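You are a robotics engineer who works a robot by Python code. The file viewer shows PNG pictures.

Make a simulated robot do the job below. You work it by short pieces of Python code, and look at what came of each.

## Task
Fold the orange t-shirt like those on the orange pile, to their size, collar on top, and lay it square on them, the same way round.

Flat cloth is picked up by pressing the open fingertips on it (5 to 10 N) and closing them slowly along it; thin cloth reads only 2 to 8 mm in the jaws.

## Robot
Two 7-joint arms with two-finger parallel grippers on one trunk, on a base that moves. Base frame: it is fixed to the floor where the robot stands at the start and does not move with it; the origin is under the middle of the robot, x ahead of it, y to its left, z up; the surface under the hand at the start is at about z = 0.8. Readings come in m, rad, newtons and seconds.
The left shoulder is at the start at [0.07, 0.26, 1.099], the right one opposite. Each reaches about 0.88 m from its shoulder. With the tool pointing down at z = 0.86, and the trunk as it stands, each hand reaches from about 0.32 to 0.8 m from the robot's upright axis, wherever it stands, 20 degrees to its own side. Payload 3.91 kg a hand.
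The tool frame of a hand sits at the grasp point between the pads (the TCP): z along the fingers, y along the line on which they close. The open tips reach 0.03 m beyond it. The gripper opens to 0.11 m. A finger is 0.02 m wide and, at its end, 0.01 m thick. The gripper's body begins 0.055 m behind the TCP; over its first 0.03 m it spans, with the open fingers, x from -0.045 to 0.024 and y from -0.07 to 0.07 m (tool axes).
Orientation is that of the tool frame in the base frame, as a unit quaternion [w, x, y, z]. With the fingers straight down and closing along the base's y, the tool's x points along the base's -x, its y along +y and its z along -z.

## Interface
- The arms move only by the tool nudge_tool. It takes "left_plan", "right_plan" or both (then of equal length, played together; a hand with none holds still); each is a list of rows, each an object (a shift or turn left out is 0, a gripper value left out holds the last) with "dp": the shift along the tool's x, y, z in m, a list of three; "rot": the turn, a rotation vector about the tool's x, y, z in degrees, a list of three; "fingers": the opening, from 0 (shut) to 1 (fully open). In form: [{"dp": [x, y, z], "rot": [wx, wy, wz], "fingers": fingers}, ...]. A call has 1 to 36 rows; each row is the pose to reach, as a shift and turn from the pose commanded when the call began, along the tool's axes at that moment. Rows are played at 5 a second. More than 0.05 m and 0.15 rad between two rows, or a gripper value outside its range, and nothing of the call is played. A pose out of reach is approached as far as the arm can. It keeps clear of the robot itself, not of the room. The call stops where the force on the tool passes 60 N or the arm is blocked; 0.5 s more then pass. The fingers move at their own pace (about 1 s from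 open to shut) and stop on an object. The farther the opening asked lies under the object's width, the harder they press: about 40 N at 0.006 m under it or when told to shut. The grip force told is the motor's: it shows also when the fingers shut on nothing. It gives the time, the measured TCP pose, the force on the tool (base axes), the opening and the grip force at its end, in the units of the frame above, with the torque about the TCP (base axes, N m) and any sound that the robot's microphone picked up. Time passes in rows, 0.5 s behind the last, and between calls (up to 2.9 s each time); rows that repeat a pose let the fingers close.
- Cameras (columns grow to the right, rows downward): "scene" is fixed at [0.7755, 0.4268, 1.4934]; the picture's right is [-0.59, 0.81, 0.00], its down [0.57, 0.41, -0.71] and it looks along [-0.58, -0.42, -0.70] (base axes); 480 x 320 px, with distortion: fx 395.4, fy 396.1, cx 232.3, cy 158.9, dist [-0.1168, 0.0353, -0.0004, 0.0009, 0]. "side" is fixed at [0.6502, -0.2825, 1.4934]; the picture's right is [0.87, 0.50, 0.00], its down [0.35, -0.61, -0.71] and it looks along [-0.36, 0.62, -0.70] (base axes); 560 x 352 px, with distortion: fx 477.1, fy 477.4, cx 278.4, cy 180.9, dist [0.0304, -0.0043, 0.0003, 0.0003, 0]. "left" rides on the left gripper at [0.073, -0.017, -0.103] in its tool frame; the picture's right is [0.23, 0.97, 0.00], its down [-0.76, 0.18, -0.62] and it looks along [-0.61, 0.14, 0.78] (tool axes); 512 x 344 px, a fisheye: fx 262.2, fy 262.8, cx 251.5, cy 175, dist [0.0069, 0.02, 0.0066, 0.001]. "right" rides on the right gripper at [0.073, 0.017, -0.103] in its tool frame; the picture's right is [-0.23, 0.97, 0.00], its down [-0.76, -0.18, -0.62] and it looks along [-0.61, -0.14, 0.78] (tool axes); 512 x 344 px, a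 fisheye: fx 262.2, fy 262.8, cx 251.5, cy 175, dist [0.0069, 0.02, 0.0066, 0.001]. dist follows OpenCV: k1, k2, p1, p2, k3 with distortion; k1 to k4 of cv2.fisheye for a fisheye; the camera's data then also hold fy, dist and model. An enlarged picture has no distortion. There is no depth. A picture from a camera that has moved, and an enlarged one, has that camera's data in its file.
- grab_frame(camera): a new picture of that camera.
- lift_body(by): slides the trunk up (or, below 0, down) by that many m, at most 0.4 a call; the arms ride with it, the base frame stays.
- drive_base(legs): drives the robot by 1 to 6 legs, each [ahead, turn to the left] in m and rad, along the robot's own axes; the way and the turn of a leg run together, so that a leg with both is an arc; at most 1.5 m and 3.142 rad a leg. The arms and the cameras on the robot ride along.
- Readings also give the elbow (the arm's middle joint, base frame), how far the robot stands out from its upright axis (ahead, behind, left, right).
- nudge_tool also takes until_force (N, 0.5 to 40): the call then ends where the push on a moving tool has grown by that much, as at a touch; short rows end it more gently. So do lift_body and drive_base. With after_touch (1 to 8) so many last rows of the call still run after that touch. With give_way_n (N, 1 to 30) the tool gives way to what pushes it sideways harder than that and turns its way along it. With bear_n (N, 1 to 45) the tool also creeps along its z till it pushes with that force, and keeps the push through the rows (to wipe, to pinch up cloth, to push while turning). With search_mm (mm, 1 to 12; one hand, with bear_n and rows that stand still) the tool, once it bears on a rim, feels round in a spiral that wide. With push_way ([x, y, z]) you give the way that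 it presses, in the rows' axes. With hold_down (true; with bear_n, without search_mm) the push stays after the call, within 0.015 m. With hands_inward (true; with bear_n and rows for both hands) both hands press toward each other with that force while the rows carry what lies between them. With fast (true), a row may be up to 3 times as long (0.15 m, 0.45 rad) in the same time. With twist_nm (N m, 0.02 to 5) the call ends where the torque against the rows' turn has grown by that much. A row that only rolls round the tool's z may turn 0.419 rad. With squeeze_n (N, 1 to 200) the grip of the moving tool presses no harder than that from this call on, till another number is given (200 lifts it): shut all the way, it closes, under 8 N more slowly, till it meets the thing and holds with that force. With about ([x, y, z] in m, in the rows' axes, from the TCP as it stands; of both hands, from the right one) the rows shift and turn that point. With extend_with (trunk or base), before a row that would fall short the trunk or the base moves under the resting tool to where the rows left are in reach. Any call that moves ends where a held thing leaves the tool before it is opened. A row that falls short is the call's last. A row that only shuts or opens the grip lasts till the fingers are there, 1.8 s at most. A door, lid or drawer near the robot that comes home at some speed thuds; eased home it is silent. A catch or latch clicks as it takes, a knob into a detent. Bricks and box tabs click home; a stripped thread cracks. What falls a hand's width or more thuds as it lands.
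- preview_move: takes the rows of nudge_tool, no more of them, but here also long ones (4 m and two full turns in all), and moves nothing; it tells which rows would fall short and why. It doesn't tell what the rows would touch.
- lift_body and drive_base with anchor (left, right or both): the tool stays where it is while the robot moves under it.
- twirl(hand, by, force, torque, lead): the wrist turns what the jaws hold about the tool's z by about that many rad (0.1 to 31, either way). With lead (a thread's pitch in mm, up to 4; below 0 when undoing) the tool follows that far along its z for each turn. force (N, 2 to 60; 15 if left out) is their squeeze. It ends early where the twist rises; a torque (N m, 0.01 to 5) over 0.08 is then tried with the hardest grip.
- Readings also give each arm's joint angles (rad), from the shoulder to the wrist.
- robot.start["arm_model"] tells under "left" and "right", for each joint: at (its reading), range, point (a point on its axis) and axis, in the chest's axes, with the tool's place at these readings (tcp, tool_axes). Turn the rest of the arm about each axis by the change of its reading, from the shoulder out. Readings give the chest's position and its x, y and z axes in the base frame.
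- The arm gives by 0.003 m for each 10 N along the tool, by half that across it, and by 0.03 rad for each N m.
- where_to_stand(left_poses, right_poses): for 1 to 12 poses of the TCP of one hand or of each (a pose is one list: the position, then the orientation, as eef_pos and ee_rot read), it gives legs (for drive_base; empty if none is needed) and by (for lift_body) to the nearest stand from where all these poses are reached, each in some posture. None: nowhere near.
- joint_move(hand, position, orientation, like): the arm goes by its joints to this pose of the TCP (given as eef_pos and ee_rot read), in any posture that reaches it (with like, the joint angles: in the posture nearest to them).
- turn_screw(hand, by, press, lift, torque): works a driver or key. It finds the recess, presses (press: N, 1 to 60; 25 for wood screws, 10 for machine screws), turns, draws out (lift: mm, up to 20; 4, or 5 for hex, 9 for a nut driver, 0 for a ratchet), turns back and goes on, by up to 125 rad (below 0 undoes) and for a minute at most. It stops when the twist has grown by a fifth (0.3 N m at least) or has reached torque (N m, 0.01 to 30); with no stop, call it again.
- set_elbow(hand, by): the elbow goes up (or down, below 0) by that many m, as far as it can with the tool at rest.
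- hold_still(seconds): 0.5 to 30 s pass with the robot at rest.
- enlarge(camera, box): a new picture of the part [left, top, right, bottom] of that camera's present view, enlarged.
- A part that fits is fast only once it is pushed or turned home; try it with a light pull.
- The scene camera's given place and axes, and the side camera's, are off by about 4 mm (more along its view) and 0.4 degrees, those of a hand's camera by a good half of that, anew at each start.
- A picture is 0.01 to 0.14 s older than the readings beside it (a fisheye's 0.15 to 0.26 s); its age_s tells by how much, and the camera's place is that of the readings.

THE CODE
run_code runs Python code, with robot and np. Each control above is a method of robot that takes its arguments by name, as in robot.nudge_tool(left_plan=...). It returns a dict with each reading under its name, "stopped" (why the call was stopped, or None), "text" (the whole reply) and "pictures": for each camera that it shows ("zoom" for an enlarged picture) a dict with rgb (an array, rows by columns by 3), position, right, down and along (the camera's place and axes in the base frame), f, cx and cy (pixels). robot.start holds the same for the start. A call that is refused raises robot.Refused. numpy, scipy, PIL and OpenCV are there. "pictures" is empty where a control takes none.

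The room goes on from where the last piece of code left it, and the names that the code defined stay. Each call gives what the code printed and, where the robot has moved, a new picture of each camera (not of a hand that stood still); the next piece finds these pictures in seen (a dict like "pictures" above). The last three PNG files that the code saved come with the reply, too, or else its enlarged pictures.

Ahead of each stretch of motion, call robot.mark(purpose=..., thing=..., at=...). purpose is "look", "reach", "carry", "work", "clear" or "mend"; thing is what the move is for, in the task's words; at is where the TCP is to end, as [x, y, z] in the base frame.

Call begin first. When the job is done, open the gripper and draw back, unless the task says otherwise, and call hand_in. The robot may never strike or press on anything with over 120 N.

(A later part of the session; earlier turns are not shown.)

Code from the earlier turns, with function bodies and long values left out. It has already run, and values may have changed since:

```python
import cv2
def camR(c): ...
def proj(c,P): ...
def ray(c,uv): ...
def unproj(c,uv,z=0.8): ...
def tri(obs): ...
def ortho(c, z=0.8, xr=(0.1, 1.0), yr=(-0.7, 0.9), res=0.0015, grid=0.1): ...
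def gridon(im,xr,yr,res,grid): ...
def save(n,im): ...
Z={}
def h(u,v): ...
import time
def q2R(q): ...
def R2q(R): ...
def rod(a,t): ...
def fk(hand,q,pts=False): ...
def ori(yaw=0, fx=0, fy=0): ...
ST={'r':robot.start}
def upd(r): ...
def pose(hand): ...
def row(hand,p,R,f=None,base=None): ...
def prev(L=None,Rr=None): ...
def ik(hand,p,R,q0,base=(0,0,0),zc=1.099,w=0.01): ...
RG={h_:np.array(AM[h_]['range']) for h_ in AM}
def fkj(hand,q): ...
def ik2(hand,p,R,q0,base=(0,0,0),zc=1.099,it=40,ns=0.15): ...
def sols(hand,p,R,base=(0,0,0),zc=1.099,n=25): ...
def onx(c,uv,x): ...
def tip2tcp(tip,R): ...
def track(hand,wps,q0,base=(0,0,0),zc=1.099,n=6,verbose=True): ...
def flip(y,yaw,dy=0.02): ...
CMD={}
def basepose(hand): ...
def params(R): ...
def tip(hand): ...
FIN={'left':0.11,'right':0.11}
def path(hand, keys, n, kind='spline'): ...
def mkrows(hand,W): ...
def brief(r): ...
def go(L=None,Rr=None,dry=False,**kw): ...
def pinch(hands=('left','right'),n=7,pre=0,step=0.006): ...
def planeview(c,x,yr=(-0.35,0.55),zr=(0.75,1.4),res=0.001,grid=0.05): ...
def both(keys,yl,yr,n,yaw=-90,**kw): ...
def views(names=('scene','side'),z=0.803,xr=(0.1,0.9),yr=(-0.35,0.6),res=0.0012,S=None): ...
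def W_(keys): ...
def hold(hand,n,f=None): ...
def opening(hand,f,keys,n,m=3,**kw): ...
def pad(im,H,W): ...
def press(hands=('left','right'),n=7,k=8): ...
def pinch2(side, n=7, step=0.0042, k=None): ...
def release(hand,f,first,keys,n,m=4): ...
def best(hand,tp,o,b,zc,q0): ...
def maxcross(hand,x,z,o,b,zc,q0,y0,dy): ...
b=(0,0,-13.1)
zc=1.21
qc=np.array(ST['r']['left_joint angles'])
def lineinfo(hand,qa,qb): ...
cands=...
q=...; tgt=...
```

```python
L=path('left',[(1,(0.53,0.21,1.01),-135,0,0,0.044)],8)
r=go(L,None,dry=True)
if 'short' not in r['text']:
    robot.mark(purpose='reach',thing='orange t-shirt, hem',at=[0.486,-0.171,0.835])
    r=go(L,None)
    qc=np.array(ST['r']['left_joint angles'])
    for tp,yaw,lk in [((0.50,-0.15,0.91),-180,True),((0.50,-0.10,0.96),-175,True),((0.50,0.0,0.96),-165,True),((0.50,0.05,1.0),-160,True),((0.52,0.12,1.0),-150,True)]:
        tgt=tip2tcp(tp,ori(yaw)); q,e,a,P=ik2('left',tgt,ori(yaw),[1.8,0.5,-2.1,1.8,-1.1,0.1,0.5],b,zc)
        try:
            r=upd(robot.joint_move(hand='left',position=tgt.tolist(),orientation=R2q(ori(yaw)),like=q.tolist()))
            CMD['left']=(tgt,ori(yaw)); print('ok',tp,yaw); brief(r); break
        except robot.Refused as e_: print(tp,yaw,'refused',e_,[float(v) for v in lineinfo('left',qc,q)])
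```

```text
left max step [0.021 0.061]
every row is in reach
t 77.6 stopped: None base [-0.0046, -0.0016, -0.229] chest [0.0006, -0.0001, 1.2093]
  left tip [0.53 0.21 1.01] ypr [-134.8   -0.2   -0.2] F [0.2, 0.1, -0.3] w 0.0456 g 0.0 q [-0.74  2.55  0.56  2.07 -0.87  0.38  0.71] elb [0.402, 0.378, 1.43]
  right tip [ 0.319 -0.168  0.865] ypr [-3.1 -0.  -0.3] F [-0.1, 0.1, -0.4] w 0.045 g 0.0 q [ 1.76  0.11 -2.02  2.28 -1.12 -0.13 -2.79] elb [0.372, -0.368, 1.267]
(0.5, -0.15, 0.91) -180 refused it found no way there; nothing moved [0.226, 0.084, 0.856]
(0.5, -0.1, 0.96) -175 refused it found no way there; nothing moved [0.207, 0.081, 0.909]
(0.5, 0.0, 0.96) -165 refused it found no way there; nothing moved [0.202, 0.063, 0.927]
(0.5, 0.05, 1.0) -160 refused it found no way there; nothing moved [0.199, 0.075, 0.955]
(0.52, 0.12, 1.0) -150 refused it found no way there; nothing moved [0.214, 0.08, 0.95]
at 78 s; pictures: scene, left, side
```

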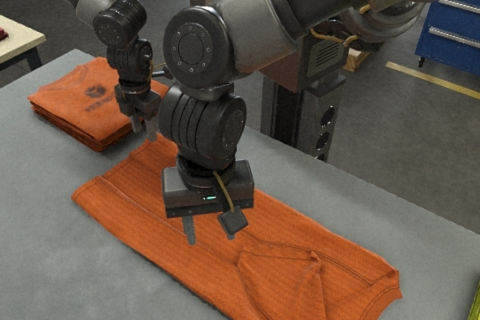

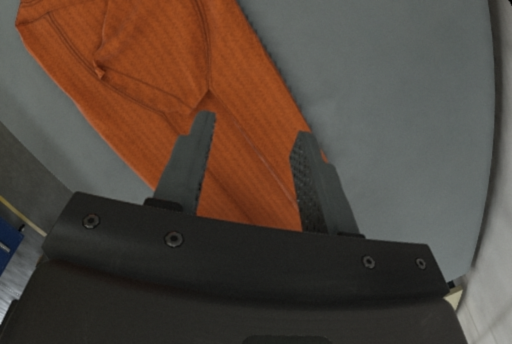

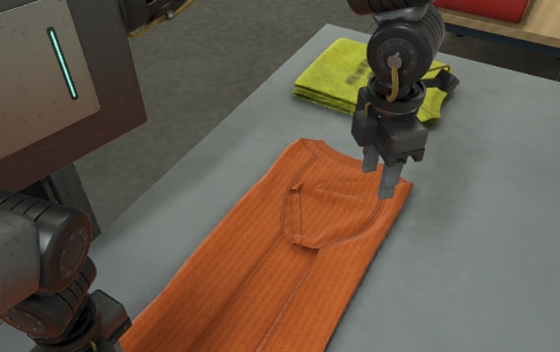

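```python
qa=np.array(robot.start['left_joint angles']); qb=np.array([2.077,0.576,-2.293,1.286,-1.281,0.52,0.63])
for t in np.linspace(0,1,9):
    T,A,J,P=fkj('left',qa+(qb-qa)*t); print(round(t,2),T,'z',A[:,2],'elb',P[3])
print()
def selfmotion(hand,q,n=60,step=0.08,sgn=1):
    T0,A0,_,_=fkj(hand,q); q=q.copy(); prevn=None; out=[]
    for k in range(n):
        T,A,J,P=fkj(hand,q); nv=np.linalg.svd(J)[2][-1]
        if prevn is None: nv*=sgn
        elif nv@prevn<0: nv=-nv
        prevn=nv; q=q+step*nv
        for _ in range(3):
            T,A,J,P=fkj(hand,q); q=q+np.linalg.pinv(J)@np.r_[T0-T,cv2.Rodrigues(A0@A.T)[0].ravel()]
        m=np.minimum(q-RG[hand][:,0],RG[hand][:,1]-q); out.append((q.copy(),P[3],m.min(),m.argmin()+1))
    return out
qc=np.array(ST['r']['left_joint angles'])
for s in (1,-1):
    for o in selfmotion('left',qc,sgn=s)[::5]: print(s,o[0].round(2),o[1].round(2),round(o[2],2),o[3])
```

```text
0.0 [0.476 0.337 0.024] z [-0.002 -0.003 -1.   ] elb [0.25  0.45  0.275]
0.12 [0.436 0.492 0.042] z [ 0.154 -0.099 -0.983] elb [0.148 0.531 0.254]
0.25 [ 0.383  0.591 -0.014] z [ 0.261 -0.252 -0.932] elb [0.077 0.593 0.182]
0.38 [ 0.367  0.614 -0.115] z [ 0.299 -0.438 -0.848] elb [0.06  0.63  0.086]
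0.5 [ 0.399  0.567 -0.21 ] z [ 0.244 -0.605 -0.758] elb [0.102 0.638 0.   ]
0.62 [ 0.454  0.483 -0.264] z [ 0.103 -0.684 -0.722] elb [ 0.184  0.62  -0.043]
0.75 [ 0.507  0.406 -0.274] z [-0.051 -0.616 -0.786] elb [ 0.276  0.578 -0.028]
0.88 [ 0.556  0.373 -0.244] z [-0.107 -0.377 -0.92 ] elb [0.346 0.518 0.041]
1.0 [ 0.605  0.395 -0.158] z [-0.002  0.002 -1.   ] elb [0.368 0.447 0.142]

1 [-0.76  2.52  0.61  2.06 -0.92  0.38  0.7 ] [0.31 0.47 0.21] 0.05 2
1 [-0.89  2.41  0.88  2.05 -1.16  0.34  0.66] [0.31 0.49 0.17] 0.15 2
1 [-1.06  2.34  1.15  2.04 -1.38  0.3   0.64] [0.32 0.51 0.13] 0.09 5
1 [-1.24  2.31  1.44  2.02 -1.58  0.25  0.62] [0.33 0.52 0.09] -0.11 5
1 [-1.43  2.31  1.73  2.   -1.77  0.2   0.61] [0.34 0.52 0.05] -0.31 5
1 [-1.61  2.35  2.02  1.98 -1.97  0.14  0.61] [0.36 0.51 0.  ] -0.5 5
1 [-1.76  2.43  2.3   1.96 -2.18  0.08  0.62] [ 0.37  0.49 -0.04] -0.72 5
1 [-1.89  2.55  2.57  1.94 -2.41  0.01  0.65] [ 0.39  0.46 -0.08] -0.95 5
1 [-1.97  2.7   2.81  1.91 -2.67 -0.05  0.71] [ 0.4   0.41 -0.11] -1.2 5
1 [-2.    2.86  3.04  1.9  -2.93 -0.09  0.78] [ 0.41  0.36 -0.12] -1.46 5
1 [-2.    3.04  3.26  1.89 -3.2  -0.1   0.88] [ 0.42  0.3  -0.13] -1.74 5
1 [-1.96  3.21  3.48  1.9  -3.47 -0.08  0.97] [ 0.43  0.25 -0.12] -2.01 5
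-1 [-0.72  2.57  0.51  2.07 -0.81  0.39  0.72] [0.31 0.45 0.23] -0.01 2
-1 [-0.64  2.72  0.28  2.08 -0.54  0.41  0.76] [0.3  0.41 0.26] -0.16 2
-1 [-0.61  2.89  0.06  2.08 -0.26  0.43  0.81] [0.31 0.35 0.28] -0.33 2
-1 [-0.62  3.06 -0.15  2.09  0.03  0.43  0.86] [0.31 0.29 0.29] -0.5 2
-1 [-0.66  3.23 -0.36  2.08  0.32  0.43  0.91] [0.33 0.24 0.28] -0.66 2
-1 [-0.74  3.38 -0.58  2.08  0.6   0.41  0.96] [0.34 0.19 0.26] -0.82 2
-1 [-0.86  3.51 -0.81  2.07  0.87  0.38  1.01] [0.36 0.15 0.22] -0.94 2
-1 [-1.    3.6  -1.06  2.05  1.13  0.34  1.05] [0.37 0.12 0.18] -1.03 2
-1 [-1.16  3.65 -1.32  2.04  1.37  0.3   1.08] [0.39 0.1  0.13] -1.09 2
-1 [-1.33  3.67 -1.59  2.02  1.61  0.24  1.1 ] [0.4  0.1  0.08] -1.1 2
-1 [-1.5   3.64 -1.85  1.99  1.84  0.18  1.11] [0.41 0.1  0.03] -1.08 2
-1 [-1.66  3.58 -2.12  1.97  2.08  0.11  1.11] [ 0.42  0.12 -0.02] -1.01 2
at 78 s; pictures: none, as the robot has not moved
```

```python
import itertools
p0=tip('left'); goal=np.array([0.487,-0.171,0.85]); C=[]
for x,y,z in itertools.product((0.42,0.48,0.54,0.6),(-0.1,0.0,0.1,0.16,0.21,0.27,0.33),(0.88,0.93,1.0,1.07)):
    tp=np.array([x,y,z]); C.append((np.linalg.norm(tp-p0)+np.linalg.norm(tp-goal),tp))
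C.sort(key=lambda c:c[0]); t0=time.time(); n=0
for d,tp in C:
    yaw=-135-45*np.clip((0.21-tp[1])/0.38,0,1)
    tgt=tip2tcp(tp,ori(yaw)); q,e,a,P=ik2('left',tgt,ori(yaw),[1.8,0.5,-2.1,1.8,-1.1,0.1,0.5],b,zc)
    if e>0.002 or q[1]>1.4: continue
    n+=1
    try:
        r=upd(robot.joint_move(hand='left',position=tgt.tolist(),orientation=R2q(ori(yaw)),like=q.tolist()))
        CMD['left']=(tgt,ori(yaw)); print('ok',n,tp,yaw,d); brief(r); break
    except robot.Refused as e_: last=str(e_)
    if time.time()-t0>100: print('time',n,d); break
print(n,time.time()-t0,last)
```

```text
ok 19 [0.48 0.16 0.93] -140.92105263157896 0.44717305201861907
t 83.9 stopped: None base [-0.0046, -0.0016, -0.229] chest [0.0003, -0.0001, 1.2087]
  left tip [0.481 0.16  0.93 ] ypr [-140.8   -0.1   -0. ] F [0.2, 0.2, 0.2] w 0.0456 g 0.1 q [ 1.98  0.65 -2.13  2.2  -1.14  0.09  0.82] elb [0.462, 0.375, 1.321]
  right tip [ 0.319 -0.168  0.865] ypr [-3.1 -0.  -0.3] F [-0.1, 0.0, 0.1] w 0.045 g 0.1 q [ 1.76  0.12 -2.02  2.28 -1.12 -0.12 -2.79] elb [0.372, -0.369, 1.267]
19 15.609925270080566 it found no way there; nothing moved
at 84 s; pictures: scene, left, side
```

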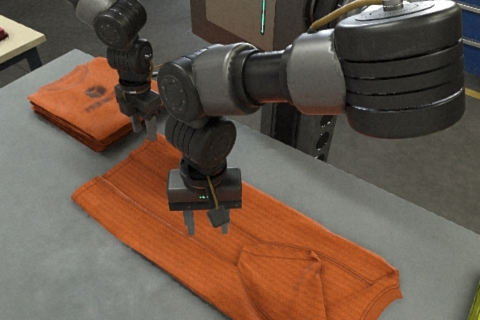

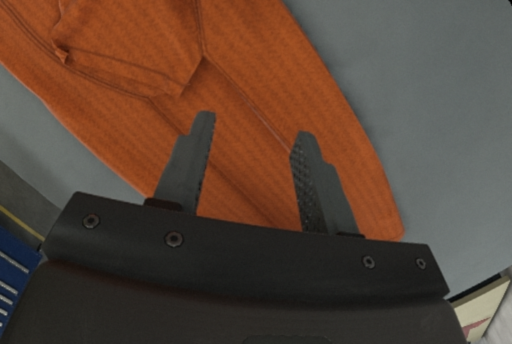

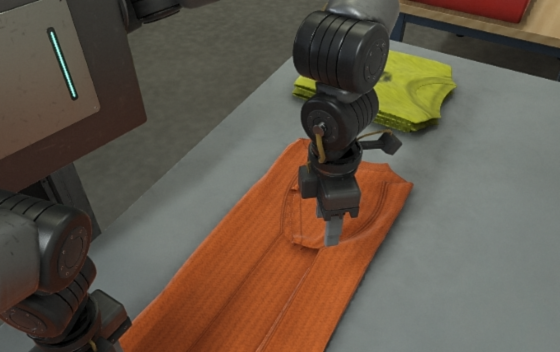

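```python
L=path('left',[(0.65,(0.487,-0.07,0.895),-170,0,0,0.0456),(1,(0.487,-0.171,0.85),-181,0,0,0.0456)],13)
FIN['left']=0.0456; FIN['right']=0.045
L=[(p,R,0.0456) for p,R,f in L]
r=go(L,None,dry=True)
if 'short' not in r['text']: r=go(L,None)
```

```text
left max step [0.034 0.077]
every row is in reach
t 87.0 stopped: None base [-0.0046, -0.0016, -0.229] chest [0.0003, 0.0001, 1.2094]
  left tip [ 0.487 -0.171  0.85 ] ypr [179.   -0.   -0.1] F [0.3, 0.3, 0.1] w 0.0456 g 0.0 q [ 1.73 -0.24 -2.12  1.31 -1.03  0.29  0.22] elb [0.451, 0.044, 1.249]
  right tip [ 0.319 -0.168  0.866] ypr [-3.1 -0.  -0.3] F [-0.1, 0.3, -0.1] w 0.045 g 0.0 q [ 1.76  0.12 -2.02  2.28 -1.12 -0.13 -2.79] elb [0.372, -0.368, 1.267]
at 87 s; pictures: scene, left, side
```

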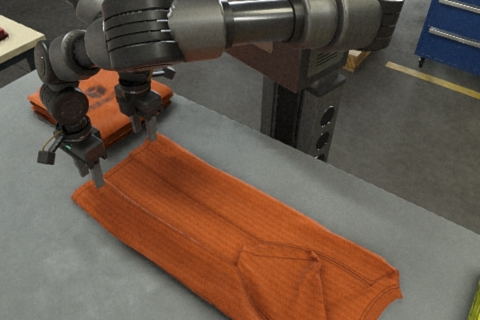

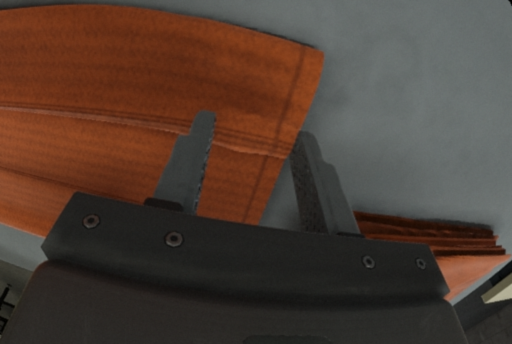

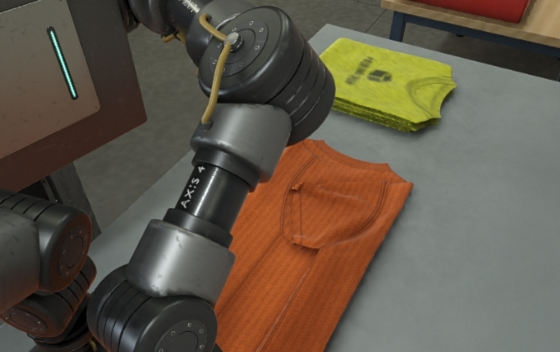

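```python
cl=robot.grab_frame(camera='left')['pictures']['left']; cr=robot.grab_frame(camera='right')['pictures']['right']
save('v0.png',np.hstack([ortho(c,z=0.806,xr=(0.22,0.58),yr=(-0.28,-0.1),res=0.0005,grid=0.02) for c in (cl,cr)]))
save('v1.png',ortho(seen['side'],z=0.806,xr=(0.22,0.58),yr=(0.2,0.54),res=0.0005,grid=0.02))
```

```text
at 87 s; pictures: v0.png, v1.png
```

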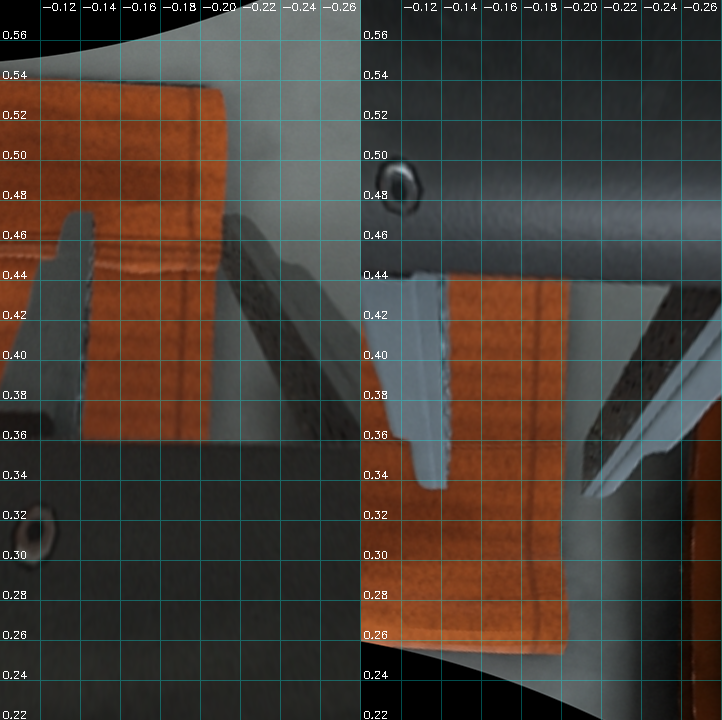

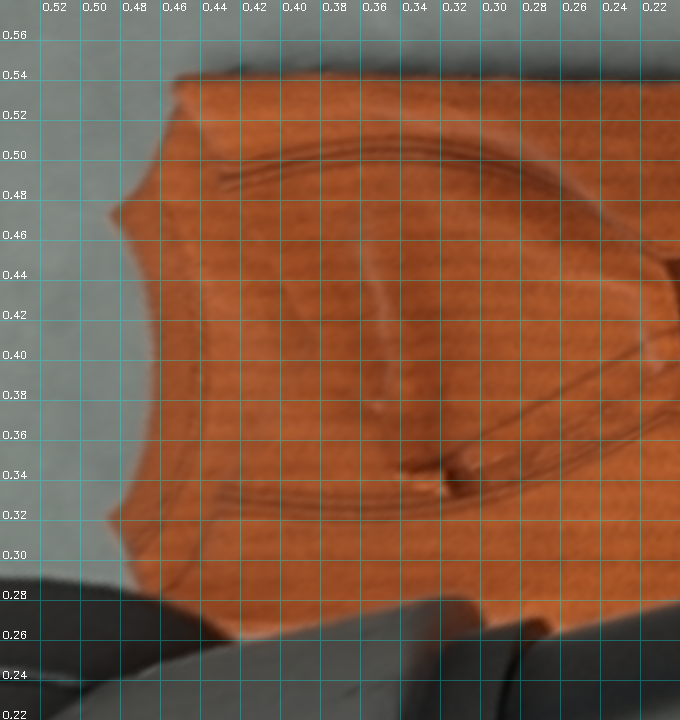

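```python
L=path('left',[(1,(0.487,-0.177,0.818),-181,0,0)],5); Rr=path('right',[(1,(0.319,-0.1695,0.818),-3,0,0)],5)
robot.mark(purpose='reach',thing='orange t-shirt, hem: press and pinch',at=[0.487,-0.177,0.835])
r=go(L,Rr)
if not r['stopped']:
    r=press(n=8,k=9)
    if min(r['left_ft_force'][2],r['right_ft_force'][2])>4.5: r=pinch(n=8,step=0.007)
```

```text
t 88.5 stopped: None base [-0.0046, -0.0016, -0.229] chest [0.0003, 0.0, 1.2088]
  left tip [ 0.487 -0.178  0.818] ypr [179.   -0.   -0.2] F [0.1, 0.4, -0.2] w 0.0456 g 0.0 q [ 1.64 -0.27 -2.13  1.22 -1.04  0.25  0.17] elb [0.448, 0.036, 1.218]
  right tip [ 0.319 -0.17   0.818] ypr [-3.2 -0.  -0.3] F [-0.4, 0.2, -0.2] w 0.045 g 0.0 q [ 1.65  0.11 -2.09  2.2  -1.11 -0.23 -2.86] elb [0.376, -0.368, 1.222]
t 90.4 stopped: None base [-0.0046, -0.0016, -0.229] chest [-0.0009, 0.0003, 1.209]
  left tip [ 0.487 -0.178  0.805] ypr [179.1   0.1  -0.3] F [0.3, 0.2, 7.5] w 0.0428 g 0.8 q [ 1.61 -0.27 -2.14  1.19 -1.03  0.24  0.16] elb [0.447, 0.034, 1.207]
  right tip [ 0.319 -0.17   0.805] ypr [-3.2  0.1 -0.5] F [-0.5, -0.9, 8.3] w 0.0431 g 0.0 q [ 1.61  0.11 -2.1   2.18 -1.11 -0.26 -2.88] elb [0.377, -0.368, 1.209]
t 93.0 stopped: stopped in row 5 (right hand): the held thing left the tool; the commanded pose is now the measured one base [-0.0046, -0.0016, -0.229] chest [-0.0004, 0.0002, 1.2087]
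  left tip [ 0.487 -0.178  0.805] ypr [179.  -0.   0.] F [-0.2, 0.5, 2.7] w 0.0109 g 1.4 q [ 1.61 -0.28 -2.14  1.18 -1.04  0.25  0.16] elb [0.445, 0.032, 1.207]
  right tip [ 0.319 -0.17   0.806] ypr [-2.9  0.1 -0.1] F [-0.3, 0.1, 2.2] w 0.0109 g 1.8 q [ 1.62  0.11 -2.1   2.18 -1.11 -0.26 -2.89] elb [0.376, -0.369, 1.21]
at 93 s; pictures: scene, right, left, side
```

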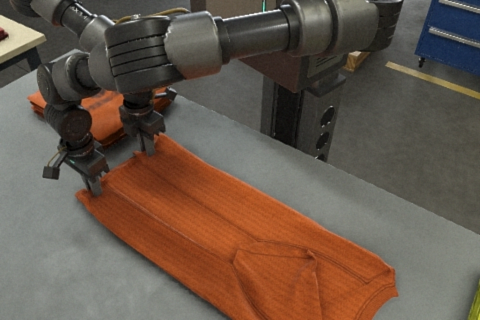

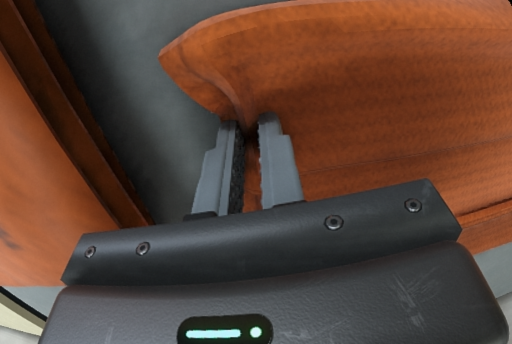

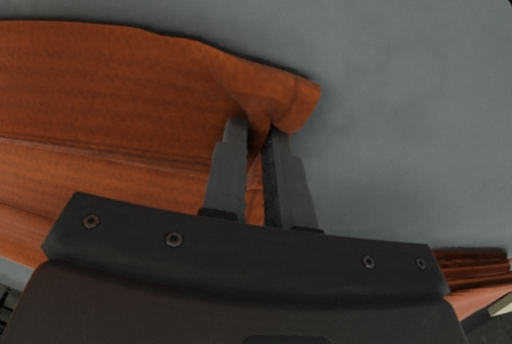

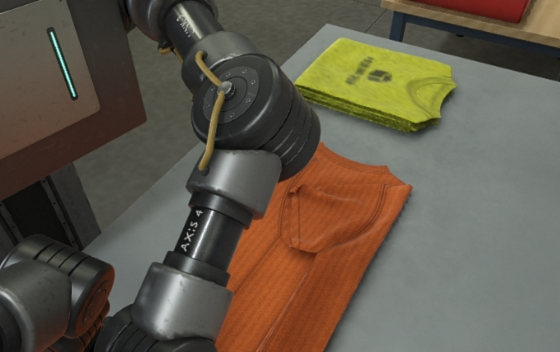

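```python
Z['a']=robot.enlarge(camera='right',box=[150,20,350,220])['pictures']['zoom']
Z['b']=robot.enlarge(camera='left',box=[160,30,360,230])['pictures']['zoom']
Z['c']=robot.enlarge(camera='scene',box=[65,120,195,220])['pictures']['zoom']
save('z1.png',np.hstack([Z['a']['rgb'],Z['b']['rgb']]))
save('z2.png',cv2.resize(Z['c']['rgb'],None,fx=2,fy=2,interpolation=cv2.INTER_CUBIC))
```

```text
at 93 s; pictures: z1.png, z2.png
```

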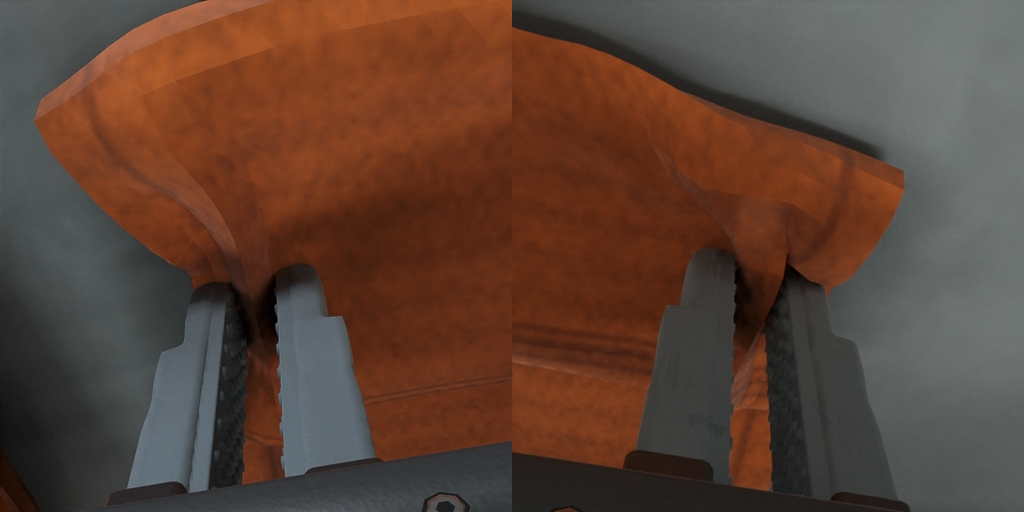

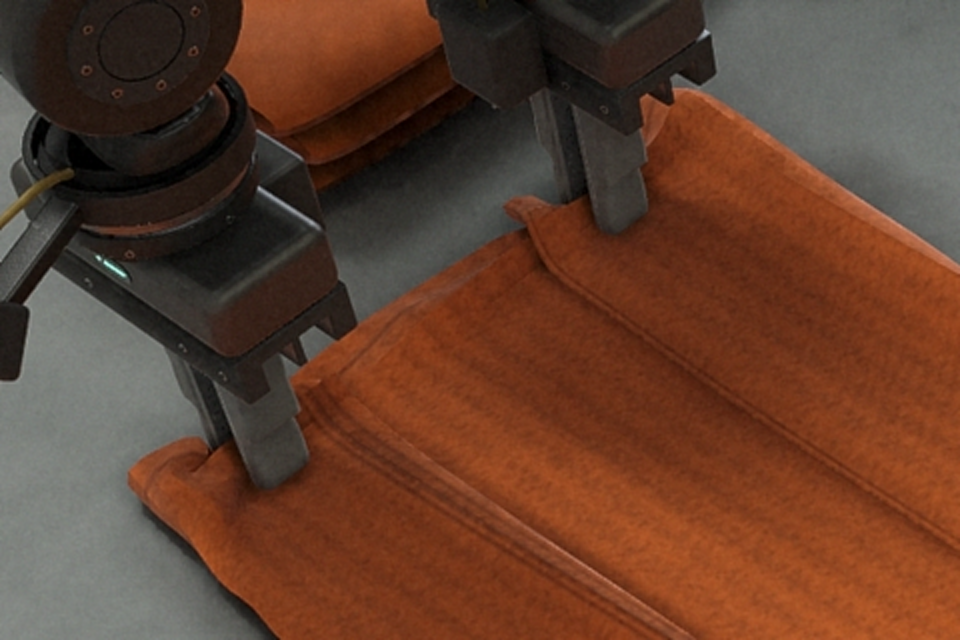

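```python
rows=[{'dp':[0,0,0],'fingers':0.0} for _ in range(4)]
r=upd(robot.nudge_tool(left_plan=rows,right_plan=rows)); CMD.clear(); FIN['left']=FIN['right']=0.0; brief(r)
if not r['stopped'] and min(r['left_gripper_width'],r['right_gripper_width'])>0.003:
    L=path('left',[(0.4,(0.487,-0.19,0.92),-181,0,-4),(1,(0.487,-0.205,1.09),-181,0,-10)],18)
    Rr=path('right',[(0.4,(0.317,-0.184,0.92),-3,0,-4),(1,(0.317,-0.199,1.09),-3,0,-10)],18)
    r=go(L,Rr,dry=True)
    if 'short' not in r['text']:
        robot.mark(purpose='work',thing='orange t-shirt: fold the hem up to the shoulders',at=L[-1][0].tolist())
        r=go(L,Rr)
```

```text
t 94.3 stopped: None base [-0.0046, -0.0016, -0.229] chest [-0.0002, -0.0001, 1.2088]
  left tip [ 0.487 -0.178  0.805] ypr [179.  -0.   0.] F [0.2, 0.4, 2.8] w 0.0037 g 40.2 q [ 1.61 -0.28 -2.14  1.18 -1.04  0.25  0.16] elb [0.446, 0.032, 1.207]
  right tip [ 0.32  -0.17   0.806] ypr [-2.9  0.2 -0.1] F [-0.5, -0.1, 3.4] w 0.0071 g 39.6 q [ 1.61  0.11 -2.1   2.18 -1.11 -0.26 -2.89] elb [0.376, -0.369, 1.21]
left max step [0.019 0.012]
right max step [0.019 0.012]
every row is in reach
t 98.4 stopped: None base [-0.0046, -0.0016, -0.229] chest [0.0005, -0.0002, 1.2094]
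  left tip [ 0.488 -0.205  1.088] ypr [178.8  -0.1  -9.8] F [0.1, 0.5, -0.3] w 0.0037 g 39.9 q [ 2.07 -0.14 -1.78  1.32 -1.24  0.52  0.18] elb [0.429, 0.085, 1.381]
  right tip [ 0.318 -0.199  1.089] ypr [-2.9 -0.4 -9.9] F [-0.3, 0.5, -0.2] w 0.0071 g 39.9 q [ 2.31  0.21 -1.75  2.31 -1.23  0.57 -2.81] elb [0.275, -0.379, 1.458]
at 98 s; pictures: scene, right, left, side
```

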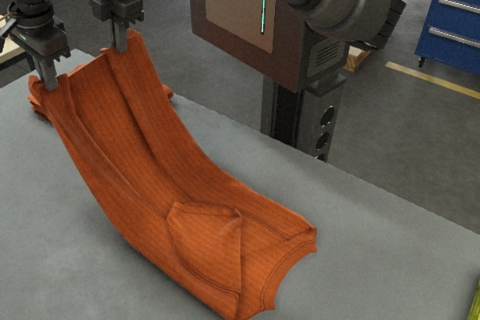

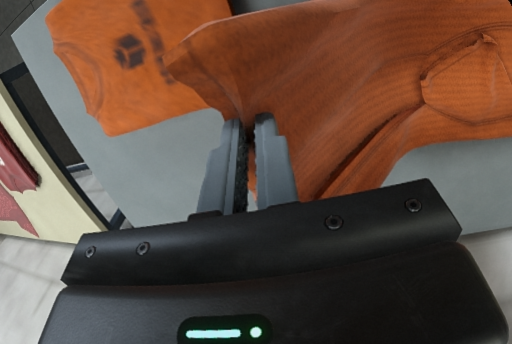

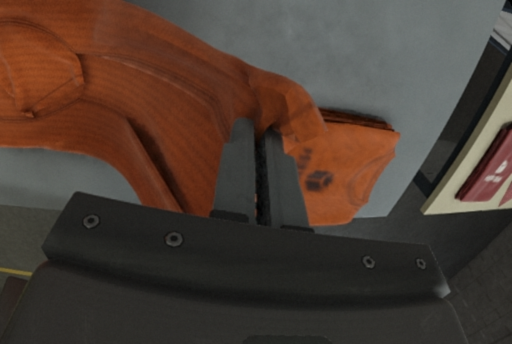

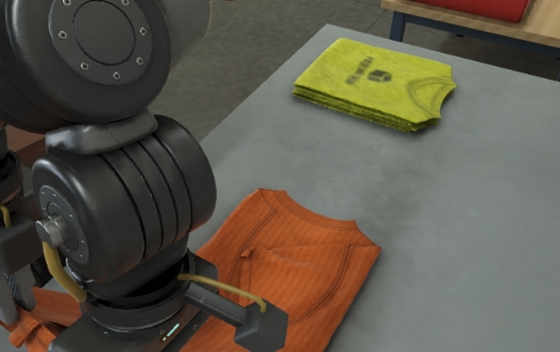

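```python
Z['a']=robot.enlarge(camera='scene',box=[10,10,190,150])['pictures']['zoom']
Z['b']=robot.enlarge(camera='left',box=[130,20,360,230])['pictures']['zoom']
save('z1.png',cv2.resize(Z['a']['rgb'],None,fx=2,fy=2,interpolation=cv2.INTER_CUBIC))
save('z2.png',cv2.resize((255*(Z['b']['rgb']/255.)**0.7).astype(np.uint8),None,fx=1.6,fy=1.6,interpolation=cv2.INTER_CUBIC))
save('v0.png',np.hstack([ortho(seen[c],z=0.805,xr=(0.2,0.6),yr=(-0.15,0.4),res=0.001,grid=0.05) for c in ('scene','side')]))
```

```text
at 99 s; pictures: z1.png, z2.png, v0.png
```

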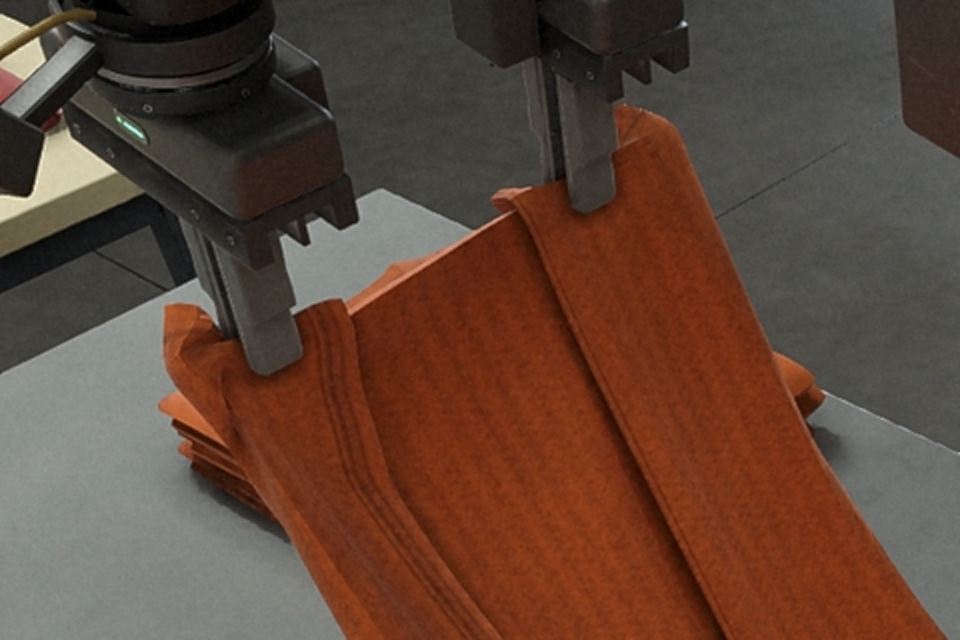

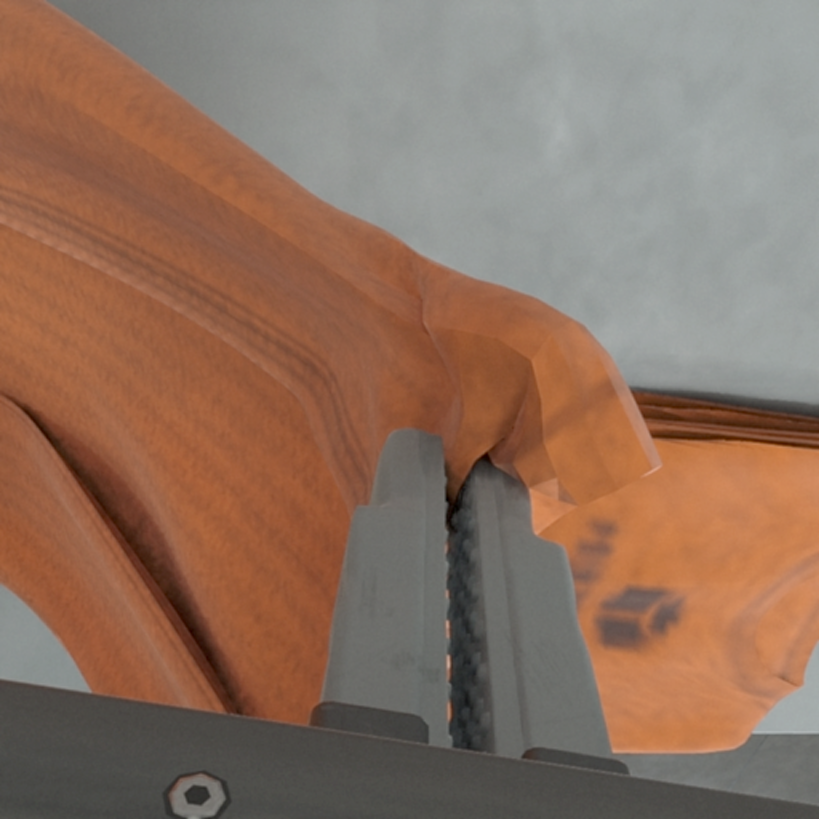

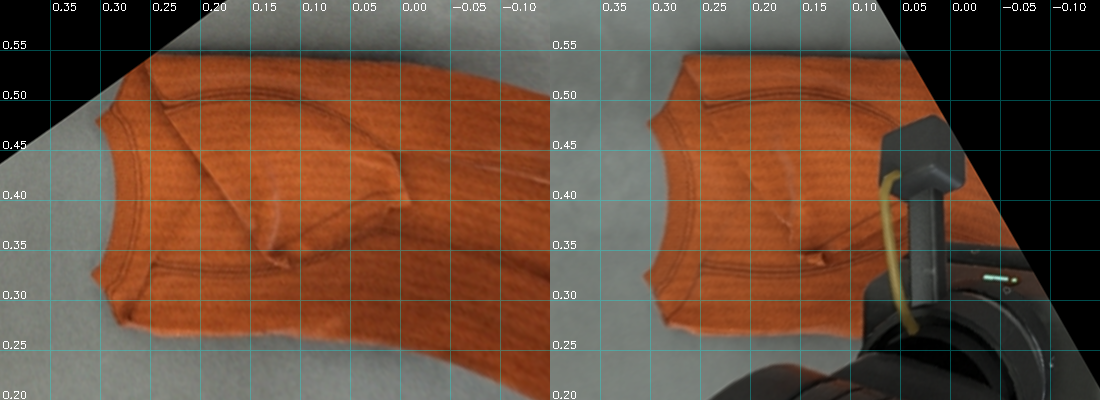

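```python
L=path('left',[(1,(0.495,-0.35,1.09),-181,0,-32)],10)
Rr=path('right',[(1,(0.327,-0.344,1.09),-3,0,-26)],10)
r=go(L,Rr,dry=True)
if 'short' not in r['text']:
    robot.mark(purpose='work',thing='orange t-shirt: draw the strip into reach for the hem fold',at=L[-1][0].tolist())
    r=go(L,Rr)
```

```text
left max step [0.016 0.046]
right max step [0.017 0.034]
right hand would fall short: row 8, 9, 10 (row 8: joint 5, 7 at its end (1 is at the shoulder); short by 0.015 m and 0.035 rad; the last pose is in reach with the trunk moved by 0.05 m; with extend_with the robot looks for a place from which the rows are in reach)
at 99 s; pictures: scene, side
```

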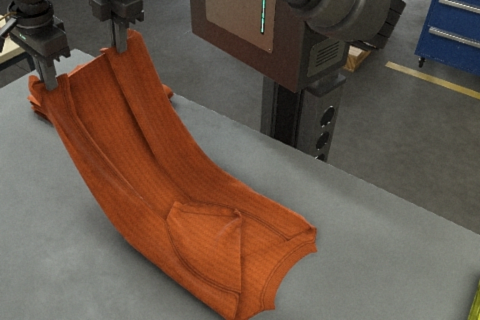

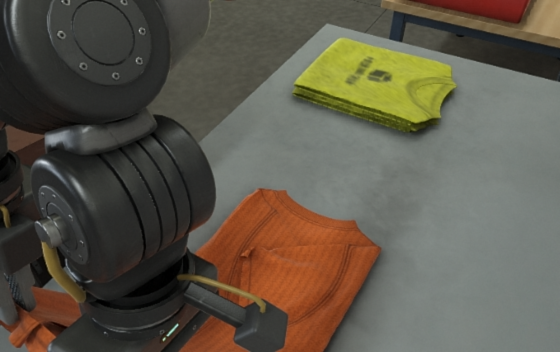

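```python
for yaw,fy in ((-6,-26),(-10,-26),(-10,-20),(-14,-22),(-14,-15)):
    L=path('left',[(1,(0.495,-0.35,1.09),-181,0,-32)],10)
    Rr=path('right',[(1,(0.327,-0.344,1.09),yaw,0,fy)],10)
    print(yaw,fy); r=go(L,Rr,dry=True)
    if 'short' not in r['text']:
        robot.mark(purpose='work',thing='orange t-shirt: draw the strip into reach for the hem fold',at=L[-1][0].tolist())
        r=go(L,Rr); break
```

```text
-6 -26
left max step [0.016 0.046]
right max step [0.017 0.034]
right hand would fall short: row 10 (row 10: joint 5, 7 at its end (1 is at the shoulder); short by 0.006 m and 0.017 rad; the last pose is in reach with the trunk moved by 0.05 m; with extend_with the robot looks for a place from which the rows are in reach)
-10 -26
left max step [0.016 0.046]
right max step [0.017 0.037]
every row is in reach
t 101.5 stopped: None base [-0.0046, -0.0016, -0.229] chest [-0.0003, -0.0002, 1.2091]
  left tip [ 0.495 -0.35   1.089] ypr [178.9  -0.2 -32. ] F [-0.1, 0.5, -0.3] w 0.0037 g 40.4 q [ 1.92 -0.25 -1.7   1.07 -0.94  0.36  0.17] elb [0.429, 0.041, 1.328]
  right tip [ 0.327 -0.345  1.089] ypr [ -9.9  -0.  -26. ] F [-0.6, 0.4, -0.3] w 0.0065 g 40.1 q [ 2.47  0.26 -2.16  2.36 -1.26  0.47 -2.97] elb [0.232, -0.394, 1.49]
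at 101 s; pictures: scene, right, left, side
```

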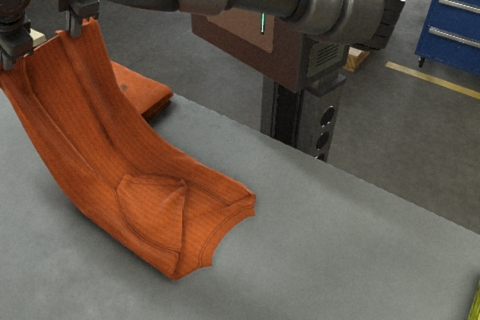

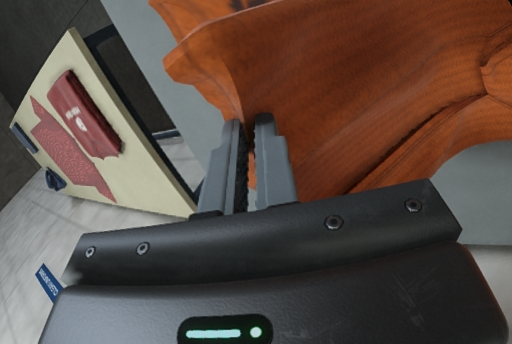

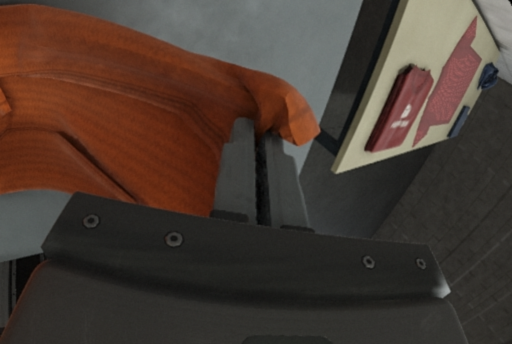

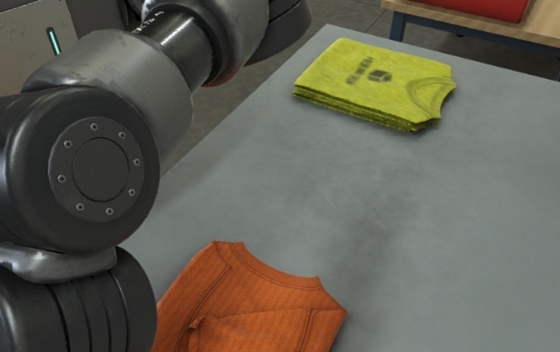

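```python
save('v0.png',np.hstack([ortho(seen[c],z=0.805,xr=(0.2,0.6),yr=(-0.25,0.25),res=0.001,grid=0.05) for c in ('scene','side')]))
L=path('left',[(0.55,(0.496,-0.185,1.08),-181,0,-18),(1,(0.497,-0.065,0.975),-181,0,-16)],16)
Rr=path('right',[(0.55,(0.329,-0.179,1.08),-5,0,-10),(1,(0.33,-0.059,0.975),-3,0,-3)],16)
r=go(L,Rr,dry=True)
if 'short' not in r['text']:
    robot.mark(purpose='work',thing='orange t-shirt: fold the hem up to the shoulders',at=[0.497,0.075,0.86])
    r=go(L,Rr)
```

```text
left max step [0.028 0.039]
right max step [0.028 0.044]
every row is in reach
t 105.8 stopped: None base [-0.0046, -0.0016, -0.229] chest [0.0004, -0.0002, 1.2091]
  left tip [ 0.498 -0.064  0.973] ypr [179.1   0.1 -15.8] F [-0.1, 0.4, -0.3] w 0.0037 g 39.9 q [ 1.83  0.33 -1.79  1.89 -1.1   0.13  0.24] elb [0.496, 0.249, 1.298]
  right tip [ 0.331 -0.059  0.973] ypr [-3.2 -0.3 -2.9] F [-0.5, 0.0, -0.2] w 0.0065 g 39.9 q [ 2.15 -0.18 -1.93  2.12 -0.93  0.29 -2.61] elb [0.337, -0.245, 1.401]
at 106 s; pictures: scene, right, left, side, v0.png
```

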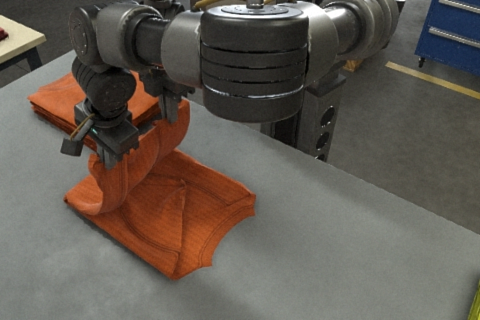

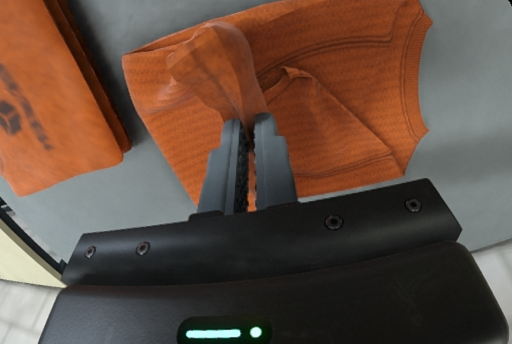

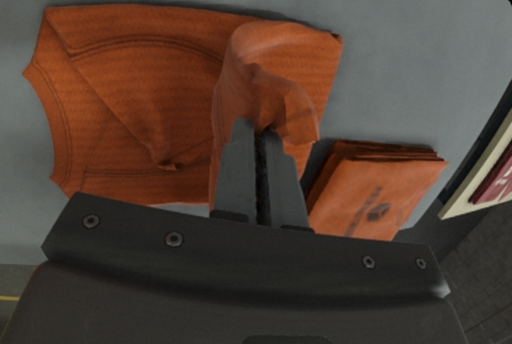

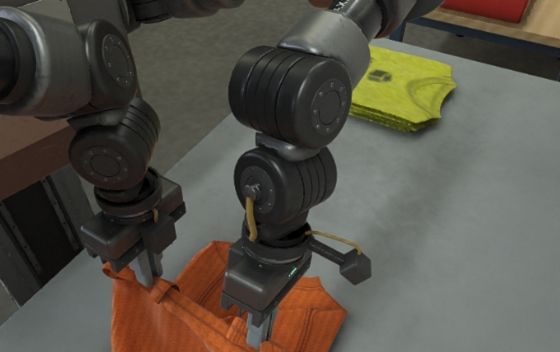

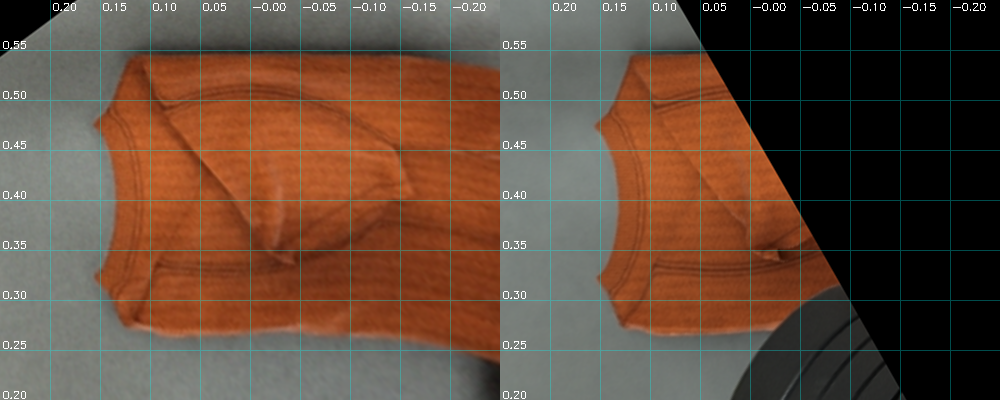

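```python
save('v0.png',np.hstack([ortho(seen[c],z=0.808,xr=(0.2,0.6),yr=(-0.27,0.2),res=0.0012,grid=0.05) for c in ('scene','left','right')]))
robot.mark(purpose='work',thing='orange t-shirt: turn the base to finish the hem fold',at=[0.497,0.075,0.86])
r=upd(robot.drive_base(legs=[[0,float(np.radians(18))]],anchor='both')); CMD.clear(); brief(r)
```

```text
t 109.4 stopped: None base [-0.002, 0.0007, 0.09] chest [0.0004, -0.0001, 1.2089]
  left tip [ 0.498 -0.064  0.973] ypr [179.1  -0.  -16.3] F [-0.1, 0.1, -0.1] w 0.0037 g 40.6 q [ 1.83 -0.07 -1.79  1.51 -1.05  0.28 -0.01] elb [0.415, 0.241, 1.298]
  right tip [ 0.331 -0.059  0.974] ypr [-3.1 -0.5 -2.9] F [-0.4, 0.2, -0.3] w 0.0065 g 39.9 q [ 2.15  0.06 -1.99  2.4  -0.93  0.19 -2.31] elb [0.415, -0.22, 1.408]
at 109 s; pictures: scene, side, v0.png
```

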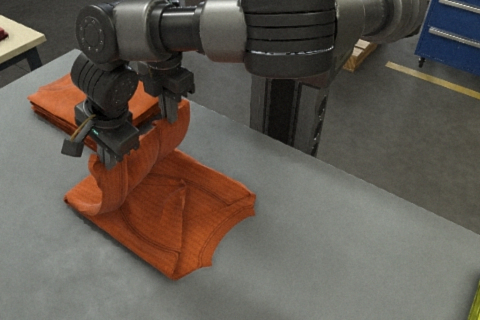

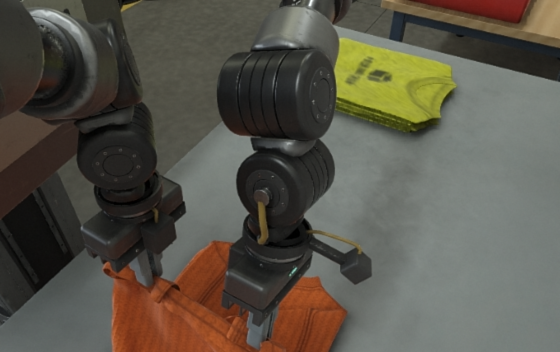

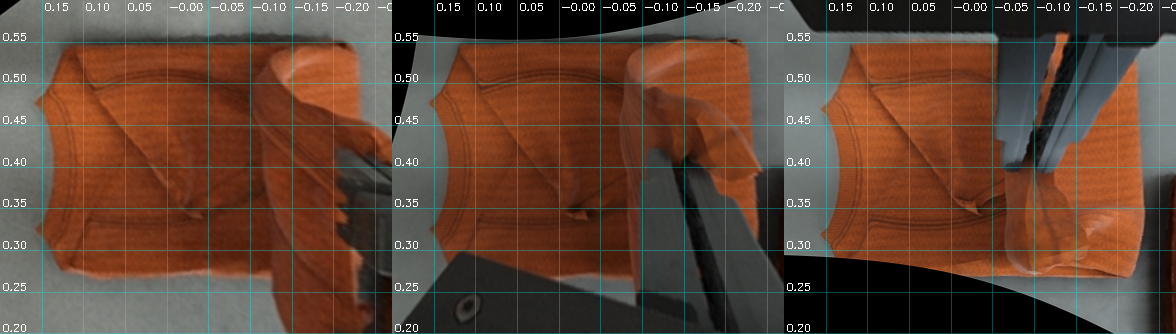

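```python
L=path('left',[(0.55,(0.498,0.018,0.895),-181,0,-22),(1,(0.498,0.066,0.832),-181,0,-28)],12)
Rr=path('right',[(0.55,(0.331,0.022,0.895),-3,0,-10),(1,(0.332,0.070,0.832),-3,0,-15)],12)
r=go(L,Rr,dry=True)
if 'short' not in r['text']:
    robot.mark(purpose='work',thing='orange t-shirt: lay the hem at the shoulders',at=L[-1][0].tolist())
    r=go(L,Rr)
```

```text
left max step [0.022 0.024]
right max step [0.022 0.024]
every row is in reach
t 112.5 stopped: None base [-0.002, 0.0007, 0.09] chest [0.0003, -0.0002, 1.21]
  left tip [0.498 0.066 0.832] ypr [178.9  -0.  -27.8] F [-0.4, 0.1, 0.0] w 0.0037 g 40.1 q [ 1.51  0.35 -1.91  1.69 -0.76  0.07 -0.36] elb [0.4, 0.401, 1.179]
  right tip [0.332 0.069 0.832] ypr [ -3.2   0.  -14.7] F [-0.1, -0.3, -0.2] w 0.0065 g 39.7 q [ 1.66 -0.4  -2.01  1.71 -1.3   0.17 -2.49] elb [0.412, -0.049, 1.229]
at 112 s; pictures: scene, right, left, side
```

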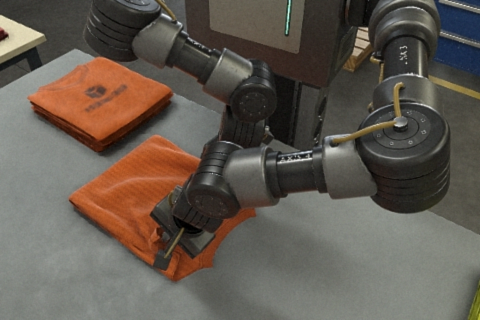

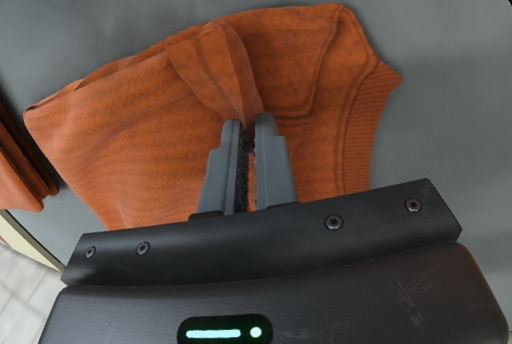

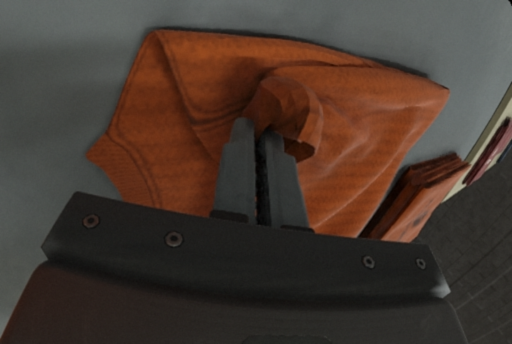

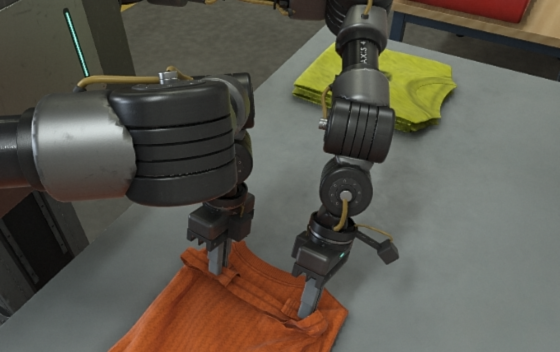

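```python
Z['a']=robot.enlarge(camera='side',box=[160,225,370,352])['pictures']['zoom']
Z['b']=robot.enlarge(camera='scene',box=[60,120,270,290])['pictures']['zoom']
save('z1.png',cv2.resize(Z['a']['rgb'],None,fx=2,fy=2,interpolation=cv2.INTER_CUBIC))
save('z2.png',cv2.resize(Z['b']['rgb'],None,fx=2,fy=2,interpolation=cv2.INTER_CUBIC))
save('v0.png',np.hstack([ortho(seen[c],z=0.812,xr=(0.2,0.6),yr=(-0.27,0.2),res=0.0009,grid=0.05) for c in ('scene','side')]))
```

```text
at 113 s; pictures: z1.png, z2.png, v0.png
```

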